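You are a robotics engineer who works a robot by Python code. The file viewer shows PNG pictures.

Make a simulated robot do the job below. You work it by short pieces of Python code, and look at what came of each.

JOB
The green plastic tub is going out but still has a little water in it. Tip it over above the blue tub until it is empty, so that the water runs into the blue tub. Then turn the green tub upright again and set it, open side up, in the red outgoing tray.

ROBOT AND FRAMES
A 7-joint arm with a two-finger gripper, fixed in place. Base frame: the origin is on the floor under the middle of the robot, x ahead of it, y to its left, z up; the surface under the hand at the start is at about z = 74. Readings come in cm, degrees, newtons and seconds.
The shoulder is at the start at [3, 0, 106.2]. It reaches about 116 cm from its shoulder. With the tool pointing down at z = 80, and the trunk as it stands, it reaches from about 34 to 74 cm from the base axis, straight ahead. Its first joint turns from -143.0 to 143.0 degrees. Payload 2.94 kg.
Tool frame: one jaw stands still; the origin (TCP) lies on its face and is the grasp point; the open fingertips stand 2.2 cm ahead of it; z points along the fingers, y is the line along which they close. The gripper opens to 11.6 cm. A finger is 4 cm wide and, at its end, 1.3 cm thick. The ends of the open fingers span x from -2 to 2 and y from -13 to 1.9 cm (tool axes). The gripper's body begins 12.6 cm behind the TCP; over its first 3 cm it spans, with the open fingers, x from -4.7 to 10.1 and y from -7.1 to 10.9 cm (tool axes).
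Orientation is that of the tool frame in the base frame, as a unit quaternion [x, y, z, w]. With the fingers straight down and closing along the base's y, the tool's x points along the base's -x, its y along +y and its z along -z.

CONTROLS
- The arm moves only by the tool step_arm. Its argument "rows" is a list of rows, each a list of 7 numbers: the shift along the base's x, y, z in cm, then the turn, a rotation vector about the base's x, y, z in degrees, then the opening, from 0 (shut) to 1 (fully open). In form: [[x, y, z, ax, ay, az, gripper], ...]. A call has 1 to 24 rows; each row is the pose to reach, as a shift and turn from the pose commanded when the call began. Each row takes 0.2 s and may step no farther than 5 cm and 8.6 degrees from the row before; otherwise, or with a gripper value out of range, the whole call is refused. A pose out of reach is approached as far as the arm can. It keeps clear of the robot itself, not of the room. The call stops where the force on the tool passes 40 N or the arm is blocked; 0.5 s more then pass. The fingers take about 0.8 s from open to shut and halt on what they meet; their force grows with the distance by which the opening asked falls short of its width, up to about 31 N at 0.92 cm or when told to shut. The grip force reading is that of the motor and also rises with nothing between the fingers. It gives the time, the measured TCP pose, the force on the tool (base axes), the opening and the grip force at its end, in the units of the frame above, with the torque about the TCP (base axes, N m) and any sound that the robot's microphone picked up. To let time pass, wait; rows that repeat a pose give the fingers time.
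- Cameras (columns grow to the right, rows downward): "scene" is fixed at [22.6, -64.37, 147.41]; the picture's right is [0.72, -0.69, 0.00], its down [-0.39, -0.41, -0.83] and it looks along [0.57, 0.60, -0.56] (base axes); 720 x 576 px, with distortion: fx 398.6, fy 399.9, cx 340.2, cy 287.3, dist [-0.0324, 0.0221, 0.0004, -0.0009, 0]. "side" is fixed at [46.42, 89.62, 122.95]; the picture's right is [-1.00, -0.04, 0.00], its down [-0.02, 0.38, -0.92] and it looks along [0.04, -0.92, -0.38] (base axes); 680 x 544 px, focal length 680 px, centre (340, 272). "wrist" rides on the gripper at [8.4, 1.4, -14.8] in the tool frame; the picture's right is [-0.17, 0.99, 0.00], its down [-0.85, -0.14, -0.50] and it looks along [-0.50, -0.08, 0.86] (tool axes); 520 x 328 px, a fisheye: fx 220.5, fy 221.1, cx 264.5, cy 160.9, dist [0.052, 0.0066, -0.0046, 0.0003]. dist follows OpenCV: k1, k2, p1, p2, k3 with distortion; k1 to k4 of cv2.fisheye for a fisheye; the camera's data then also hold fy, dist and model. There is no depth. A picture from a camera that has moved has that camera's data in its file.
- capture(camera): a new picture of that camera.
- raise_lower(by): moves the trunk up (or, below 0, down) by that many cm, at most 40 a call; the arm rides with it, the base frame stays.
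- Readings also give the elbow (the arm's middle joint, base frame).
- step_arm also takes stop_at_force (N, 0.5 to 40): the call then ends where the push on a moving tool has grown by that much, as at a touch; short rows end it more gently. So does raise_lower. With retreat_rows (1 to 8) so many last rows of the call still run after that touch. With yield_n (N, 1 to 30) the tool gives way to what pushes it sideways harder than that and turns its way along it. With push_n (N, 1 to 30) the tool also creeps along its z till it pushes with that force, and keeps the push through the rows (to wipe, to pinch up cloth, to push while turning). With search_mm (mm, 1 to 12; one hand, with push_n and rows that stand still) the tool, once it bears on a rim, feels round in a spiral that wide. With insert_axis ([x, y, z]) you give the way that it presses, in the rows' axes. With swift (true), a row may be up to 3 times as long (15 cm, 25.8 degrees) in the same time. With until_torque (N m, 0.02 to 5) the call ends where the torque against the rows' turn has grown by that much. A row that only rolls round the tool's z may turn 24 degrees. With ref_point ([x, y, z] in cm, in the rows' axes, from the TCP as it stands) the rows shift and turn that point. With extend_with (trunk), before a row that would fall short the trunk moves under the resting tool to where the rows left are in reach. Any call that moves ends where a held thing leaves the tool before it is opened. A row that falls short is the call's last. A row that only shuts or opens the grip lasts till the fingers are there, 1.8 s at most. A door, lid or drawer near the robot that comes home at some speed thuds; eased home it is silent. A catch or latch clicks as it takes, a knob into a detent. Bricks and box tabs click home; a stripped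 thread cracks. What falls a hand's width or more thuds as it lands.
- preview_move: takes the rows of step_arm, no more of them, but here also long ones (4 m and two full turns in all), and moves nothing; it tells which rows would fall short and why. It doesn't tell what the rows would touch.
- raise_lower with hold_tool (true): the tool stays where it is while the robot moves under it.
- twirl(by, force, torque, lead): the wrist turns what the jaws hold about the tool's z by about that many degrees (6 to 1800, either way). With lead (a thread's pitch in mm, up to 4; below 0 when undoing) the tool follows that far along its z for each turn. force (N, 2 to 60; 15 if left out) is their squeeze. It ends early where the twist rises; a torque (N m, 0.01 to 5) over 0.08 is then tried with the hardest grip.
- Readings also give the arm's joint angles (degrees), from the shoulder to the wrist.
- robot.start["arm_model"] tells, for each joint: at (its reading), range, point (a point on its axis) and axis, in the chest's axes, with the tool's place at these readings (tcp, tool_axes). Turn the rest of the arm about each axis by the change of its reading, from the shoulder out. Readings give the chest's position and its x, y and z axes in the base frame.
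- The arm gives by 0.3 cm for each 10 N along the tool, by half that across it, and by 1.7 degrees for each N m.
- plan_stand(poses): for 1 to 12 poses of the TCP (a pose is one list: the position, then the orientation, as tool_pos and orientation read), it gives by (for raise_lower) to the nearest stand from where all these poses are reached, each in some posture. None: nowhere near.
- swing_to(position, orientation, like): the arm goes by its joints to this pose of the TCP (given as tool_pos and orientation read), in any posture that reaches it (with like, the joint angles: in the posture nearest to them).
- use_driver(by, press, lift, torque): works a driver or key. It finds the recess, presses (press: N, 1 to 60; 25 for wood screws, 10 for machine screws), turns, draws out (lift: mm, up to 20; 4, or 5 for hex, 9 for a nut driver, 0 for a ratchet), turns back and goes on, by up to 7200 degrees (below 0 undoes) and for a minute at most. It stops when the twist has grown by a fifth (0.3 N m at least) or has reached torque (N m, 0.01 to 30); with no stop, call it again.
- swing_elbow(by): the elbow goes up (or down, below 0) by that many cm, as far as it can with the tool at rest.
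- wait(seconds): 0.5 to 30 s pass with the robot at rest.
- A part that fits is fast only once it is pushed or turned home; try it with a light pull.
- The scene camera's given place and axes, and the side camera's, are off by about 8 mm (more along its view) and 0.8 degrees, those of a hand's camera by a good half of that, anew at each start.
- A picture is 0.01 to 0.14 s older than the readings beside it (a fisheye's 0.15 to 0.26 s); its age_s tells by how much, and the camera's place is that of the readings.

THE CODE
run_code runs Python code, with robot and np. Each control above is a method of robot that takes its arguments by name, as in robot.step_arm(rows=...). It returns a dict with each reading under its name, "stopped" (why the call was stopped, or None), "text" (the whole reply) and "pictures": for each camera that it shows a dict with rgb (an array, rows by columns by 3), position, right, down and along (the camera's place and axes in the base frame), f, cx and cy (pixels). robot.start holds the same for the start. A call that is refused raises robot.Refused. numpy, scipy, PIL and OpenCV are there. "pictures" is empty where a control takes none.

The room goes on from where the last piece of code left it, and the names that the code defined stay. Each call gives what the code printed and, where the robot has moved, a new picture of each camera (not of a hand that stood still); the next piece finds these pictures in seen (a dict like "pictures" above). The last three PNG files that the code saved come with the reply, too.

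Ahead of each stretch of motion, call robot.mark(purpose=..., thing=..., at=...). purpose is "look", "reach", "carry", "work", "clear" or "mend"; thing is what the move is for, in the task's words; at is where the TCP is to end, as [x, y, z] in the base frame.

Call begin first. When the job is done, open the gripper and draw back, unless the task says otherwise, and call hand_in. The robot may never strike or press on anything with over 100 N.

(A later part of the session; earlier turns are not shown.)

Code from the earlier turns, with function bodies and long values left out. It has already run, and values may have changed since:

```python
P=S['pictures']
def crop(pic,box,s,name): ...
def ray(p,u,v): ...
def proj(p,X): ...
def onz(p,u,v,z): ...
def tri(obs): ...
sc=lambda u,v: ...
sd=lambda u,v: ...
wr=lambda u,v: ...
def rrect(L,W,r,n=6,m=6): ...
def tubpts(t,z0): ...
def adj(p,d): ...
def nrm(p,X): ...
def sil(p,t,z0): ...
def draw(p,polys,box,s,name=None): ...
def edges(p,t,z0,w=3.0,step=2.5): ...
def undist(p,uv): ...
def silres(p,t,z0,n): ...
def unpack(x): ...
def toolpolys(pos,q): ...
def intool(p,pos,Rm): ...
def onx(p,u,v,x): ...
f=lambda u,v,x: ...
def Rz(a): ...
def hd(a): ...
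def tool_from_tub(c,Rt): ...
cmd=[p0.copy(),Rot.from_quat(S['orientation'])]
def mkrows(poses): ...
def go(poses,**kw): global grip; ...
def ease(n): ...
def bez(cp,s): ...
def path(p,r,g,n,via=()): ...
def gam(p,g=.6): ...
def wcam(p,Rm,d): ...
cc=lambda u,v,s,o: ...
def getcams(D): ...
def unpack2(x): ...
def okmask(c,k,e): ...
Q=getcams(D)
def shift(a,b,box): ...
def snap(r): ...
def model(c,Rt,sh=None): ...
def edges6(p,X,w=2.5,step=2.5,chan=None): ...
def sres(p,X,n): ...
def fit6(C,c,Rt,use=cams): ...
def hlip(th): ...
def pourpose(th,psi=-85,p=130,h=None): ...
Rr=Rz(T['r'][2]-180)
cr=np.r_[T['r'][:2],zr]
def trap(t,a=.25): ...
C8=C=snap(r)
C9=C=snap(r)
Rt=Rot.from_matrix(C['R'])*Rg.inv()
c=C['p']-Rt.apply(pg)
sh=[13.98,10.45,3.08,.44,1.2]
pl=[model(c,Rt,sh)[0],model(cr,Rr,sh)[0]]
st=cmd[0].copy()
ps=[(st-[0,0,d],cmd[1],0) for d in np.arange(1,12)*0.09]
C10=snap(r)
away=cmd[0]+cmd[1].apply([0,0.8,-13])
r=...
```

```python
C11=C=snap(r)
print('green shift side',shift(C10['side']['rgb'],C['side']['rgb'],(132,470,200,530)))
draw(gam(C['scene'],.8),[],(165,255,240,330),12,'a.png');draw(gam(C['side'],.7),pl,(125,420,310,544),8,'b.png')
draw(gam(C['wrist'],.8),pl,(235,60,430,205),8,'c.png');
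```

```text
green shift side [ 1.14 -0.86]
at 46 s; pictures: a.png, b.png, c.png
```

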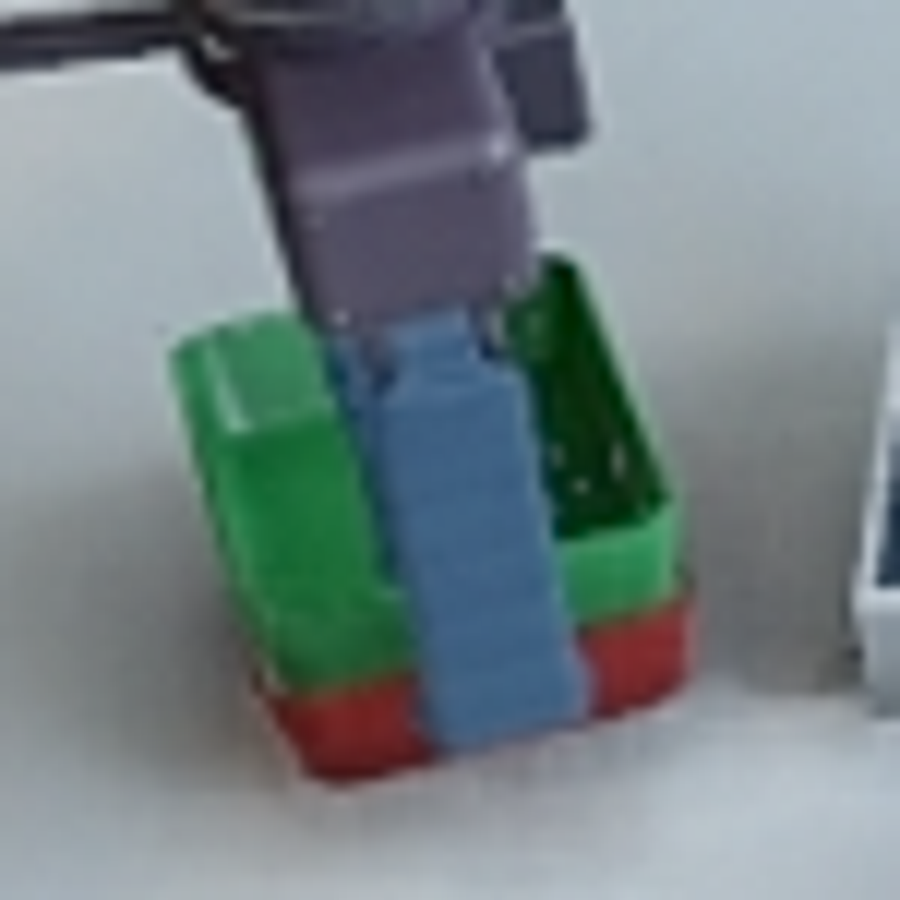

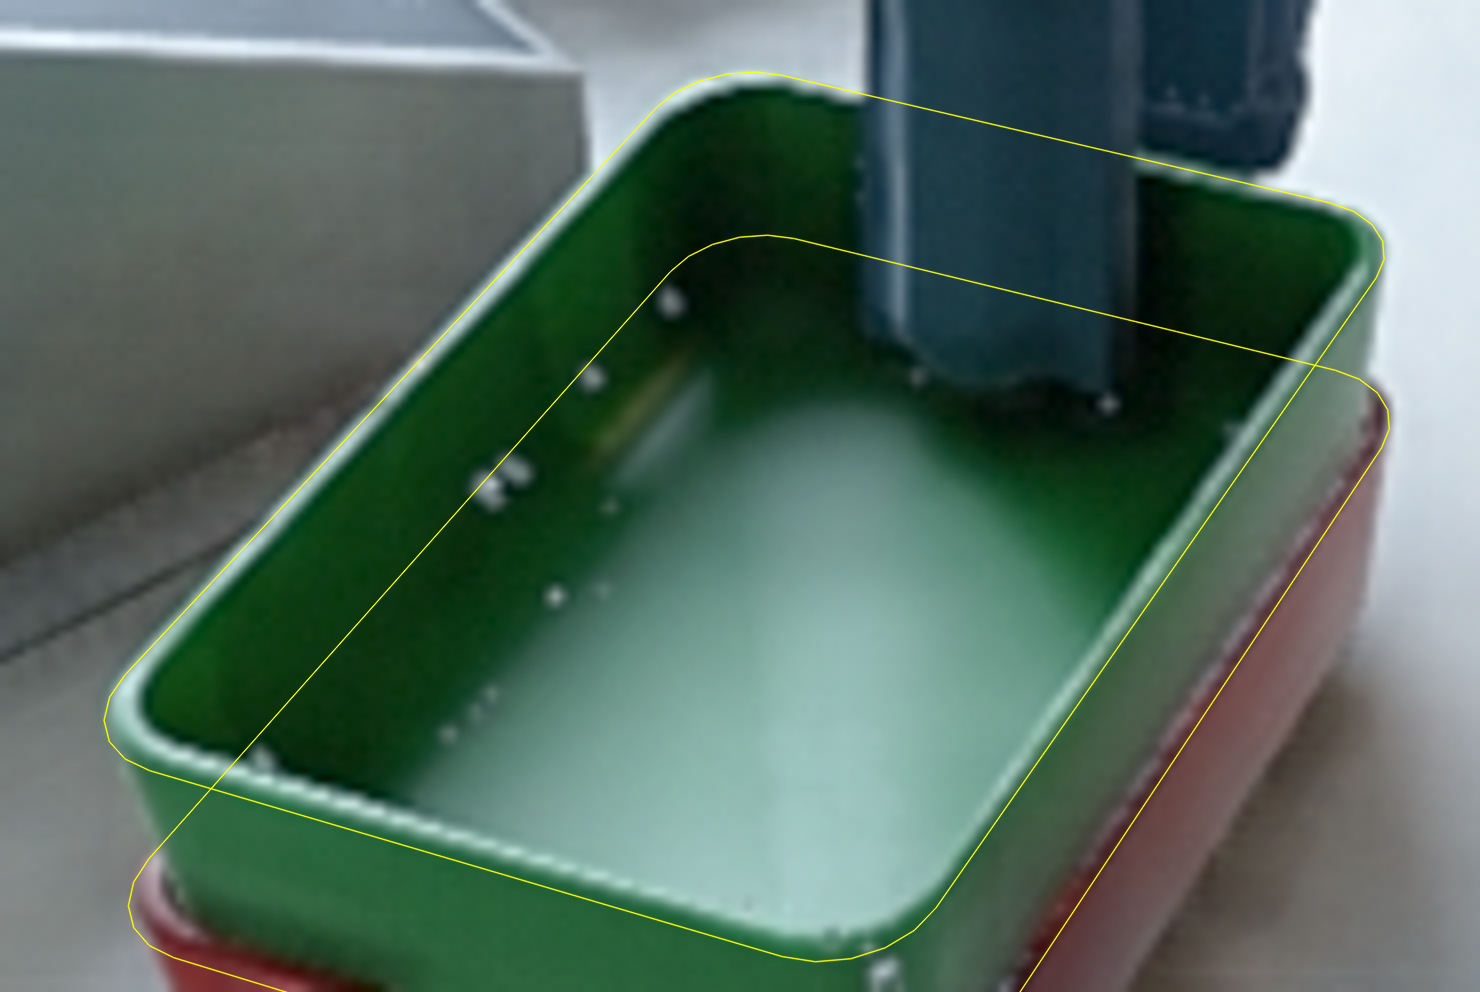

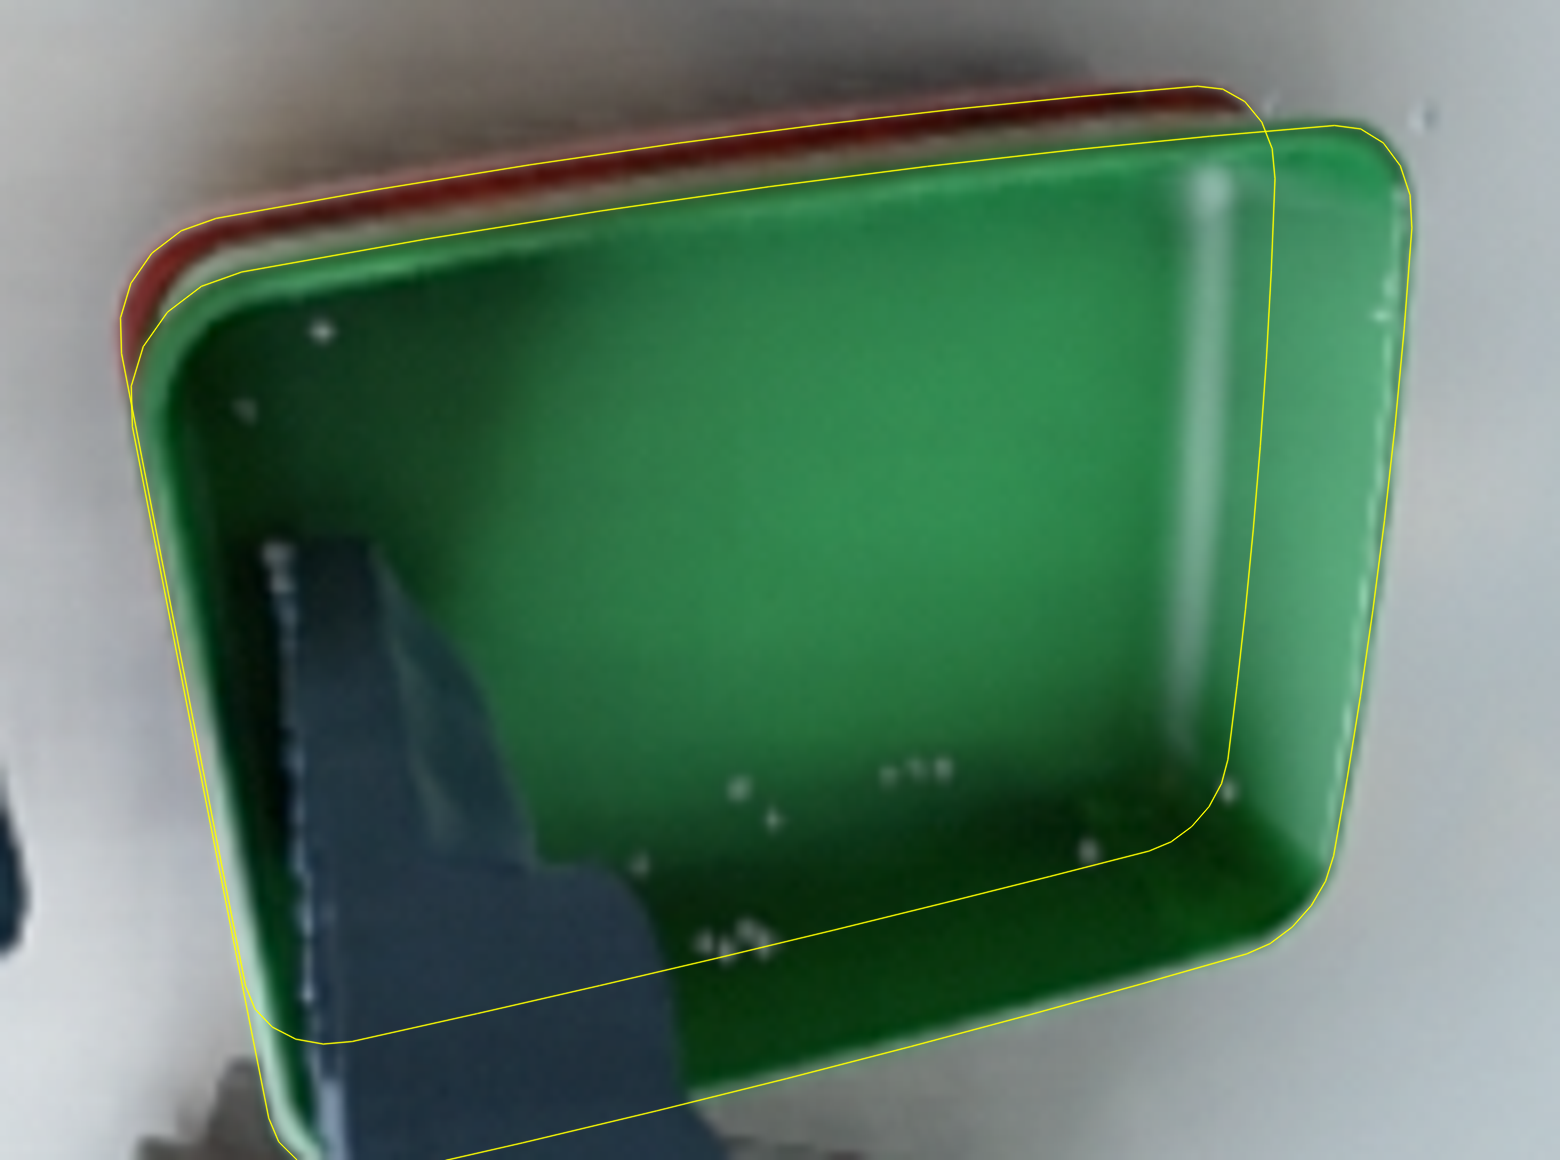

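```python
robot.mark(purpose='clear',thing='green plastic tub',at=list(map(float,away+[-3,-3,4])))
ps=path(away+[-3,-3,4],cmd[1],1.0,9,via=[cmd[0]+[0,0,9]])
ps=[(p_,r_,float(np.interp(p_[2],[82,94],[0.28,1]))) for p_,r_,g in ps]
r=go(ps)
```

```text
clock: 48.2
tool_pos: [55.31, 26.62, 96.31]
orientation: [0.159, 0.985, 0.067, 0.011]
contact_force: [0.1, -0.3, 0.1]
wrist_torque: [0.04, 0.0, 0.01]
width: 11.6
gripper_force: 0.1
joint angles: [-42.9, 14.6, 18.6, 19.4, -25.3, 16.8, 48.4]
elbow: [39.53, 12.84, 141.26]
joints allow a turn about the tool's z of: [130.0, -220.0]
trunk travel left (down, up): [-24.0, 25.0]
chest position: [0.21, 0.07, 114.6]
chest axes: [[1.0, 0.0, -0.0018], [0.0, 1.0, -0.0008], [0.0018, 0.0008, 1.0]]
err [-0.06 -0.06 -0.1 ] [-0.15 -0.19 -0.24]
at 48 s; pictures: scene, wrist, side
```

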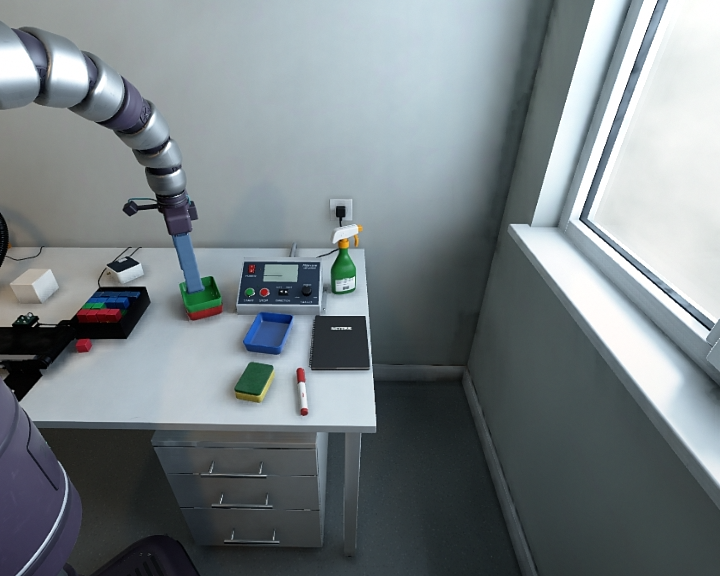

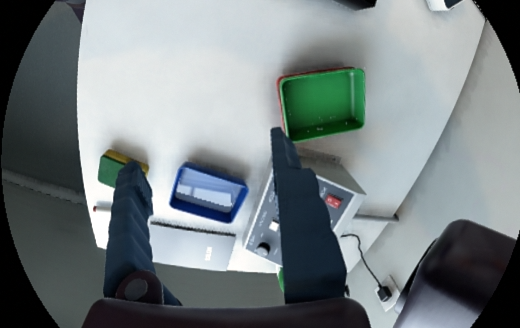

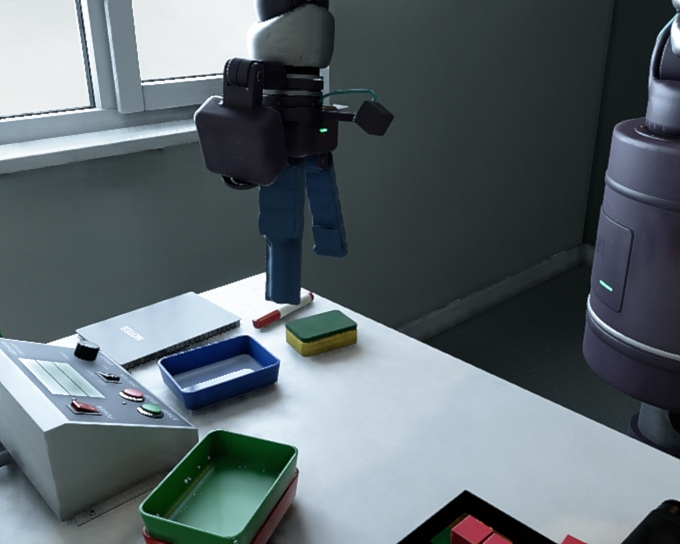

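```python
C=snap(r)
crop(C['scene'],(0,200,400,450),4,'a.png');crop(C['side'],(0,260,520,544),3,'b.png');crop(C['wrist'],(0,0,520,328),3,'c.png')
print('green',shift(C11['side']['rgb'],C['side']['rgb'],(132,470,200,530)),'blue',shift(P['scene']['rgb'],C['scene']['rgb'],(238,335,296,358)))
```

```text
green [-0.08 -0.1 ] blue [-0.12  0.15]
at 48 s; pictures: a.png, b.png, c.png
```

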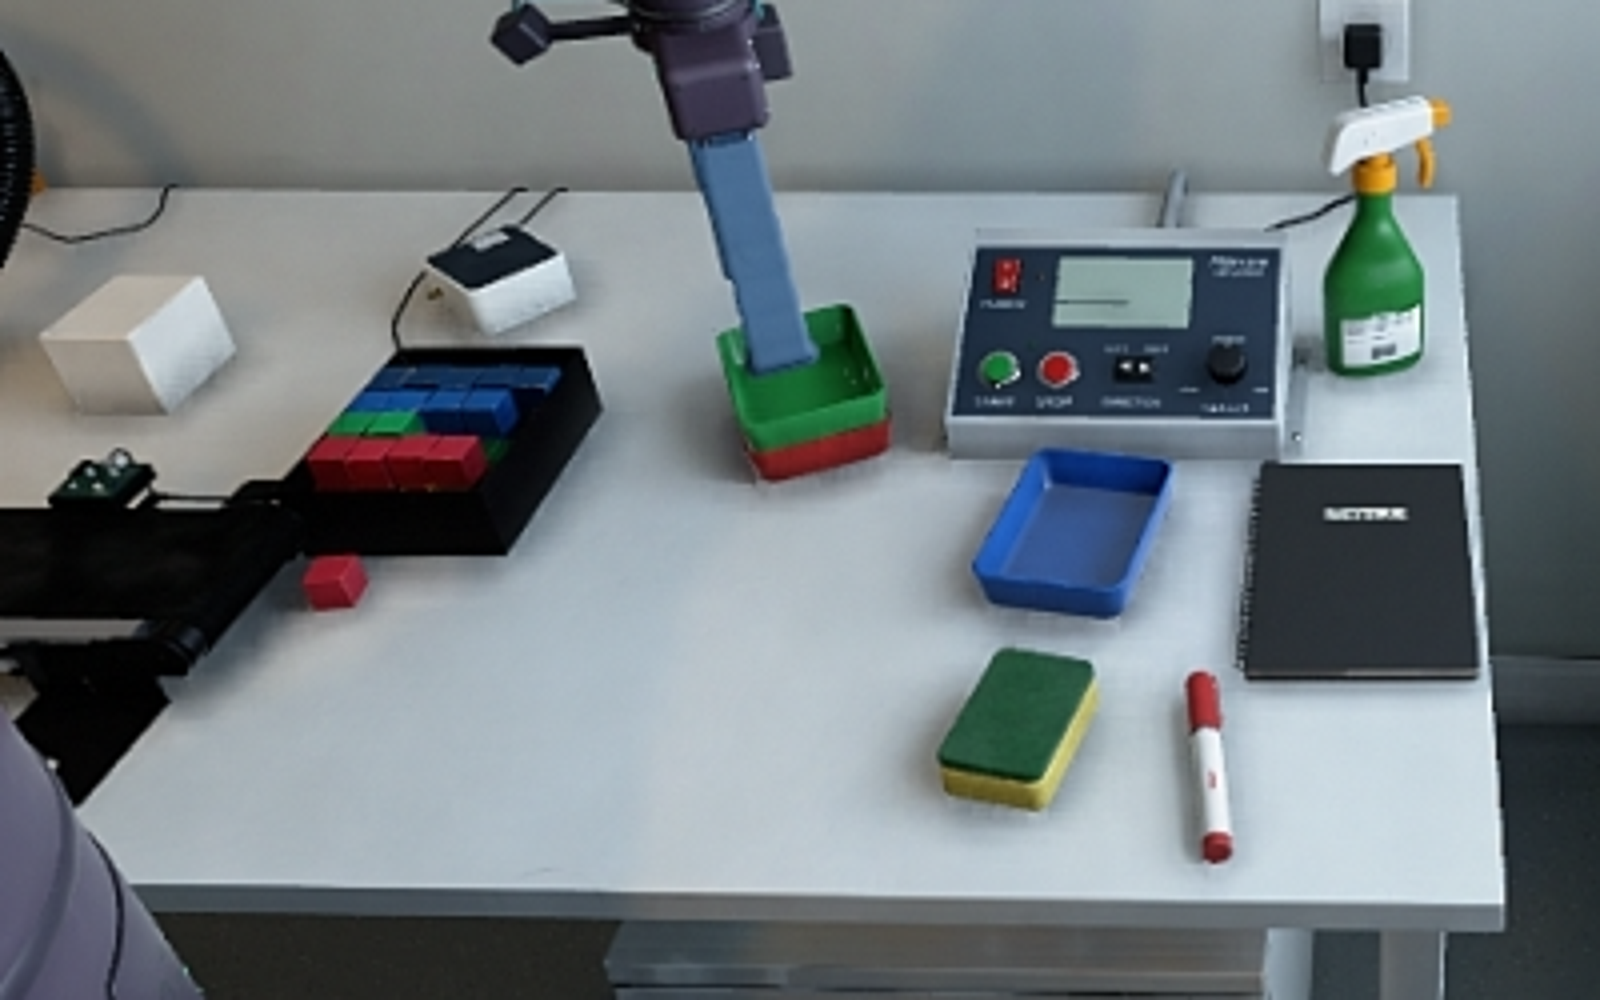

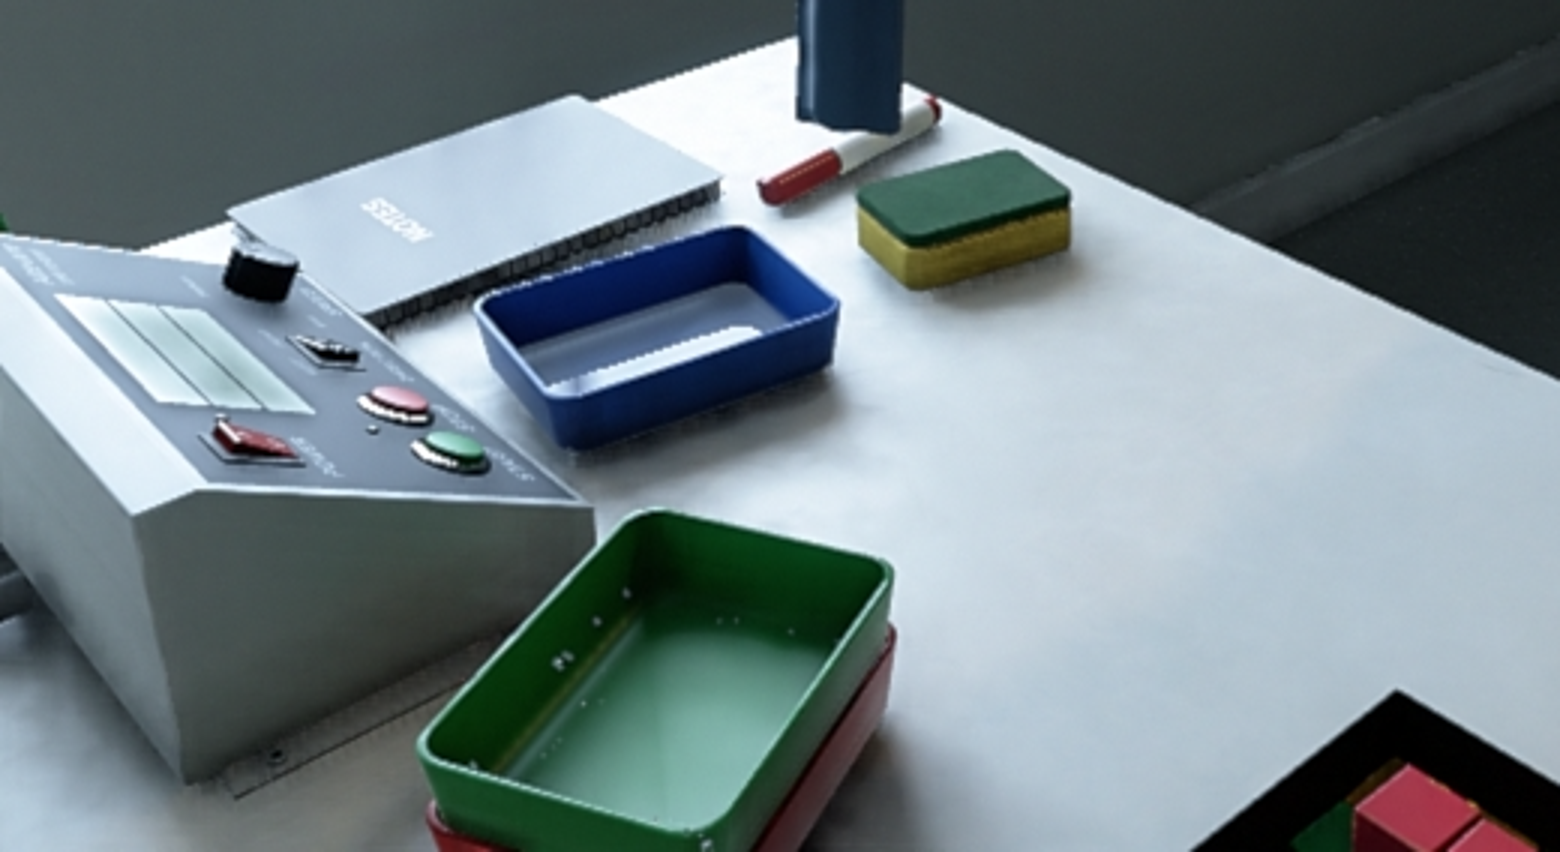

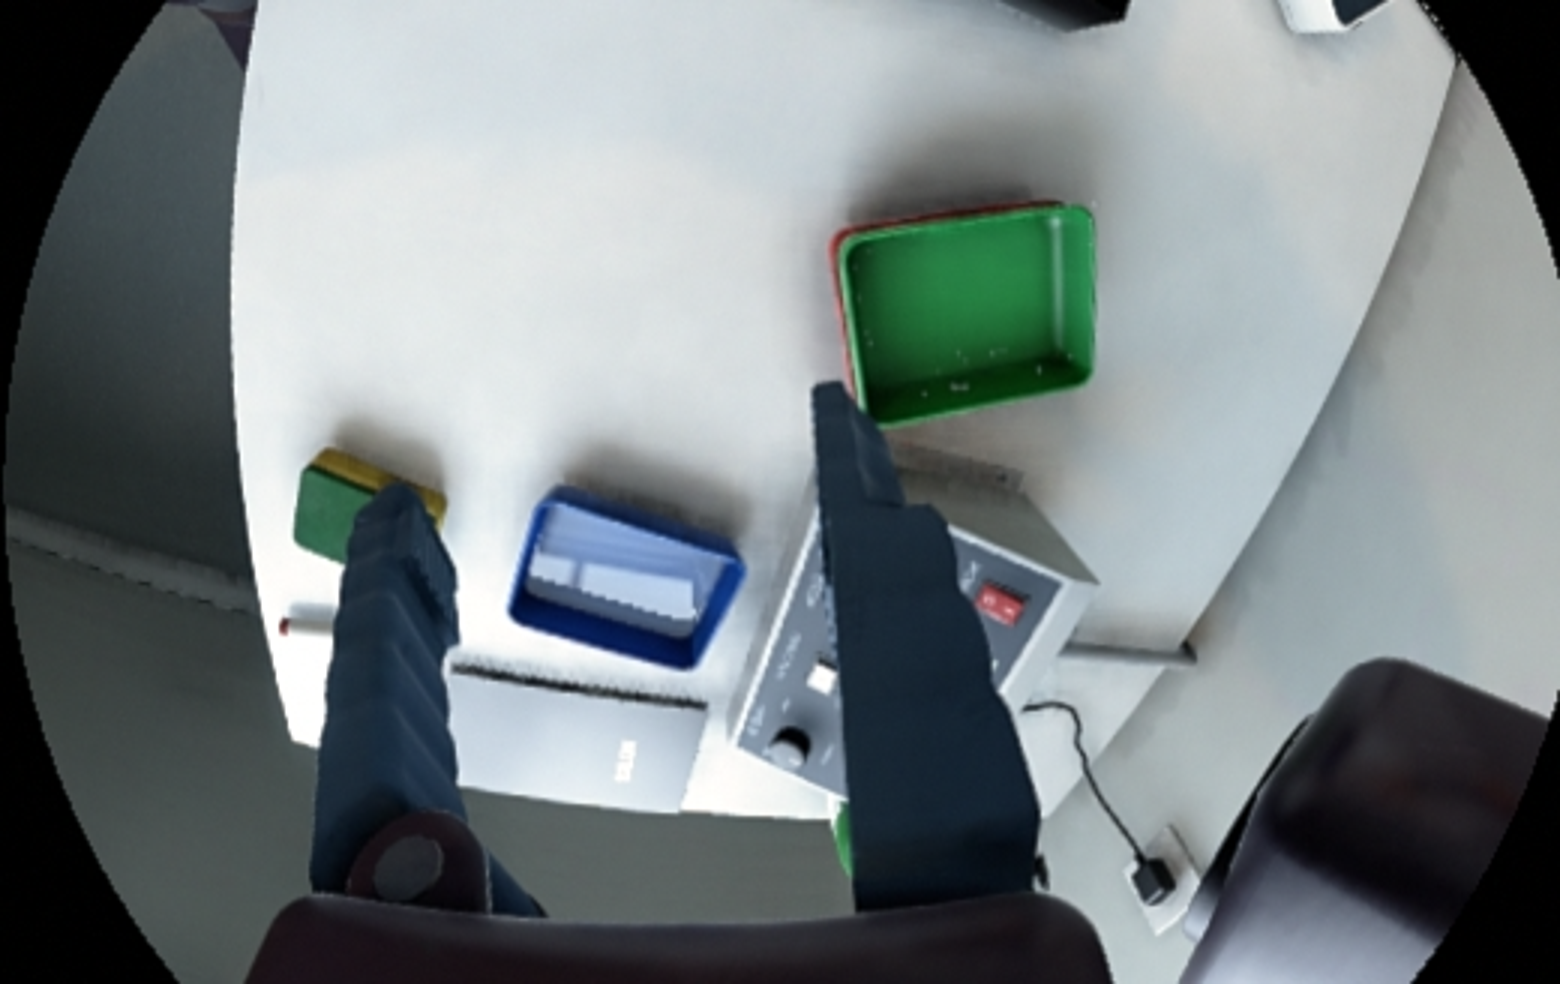

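Request:
hand_in()

```text
Handed in.
```

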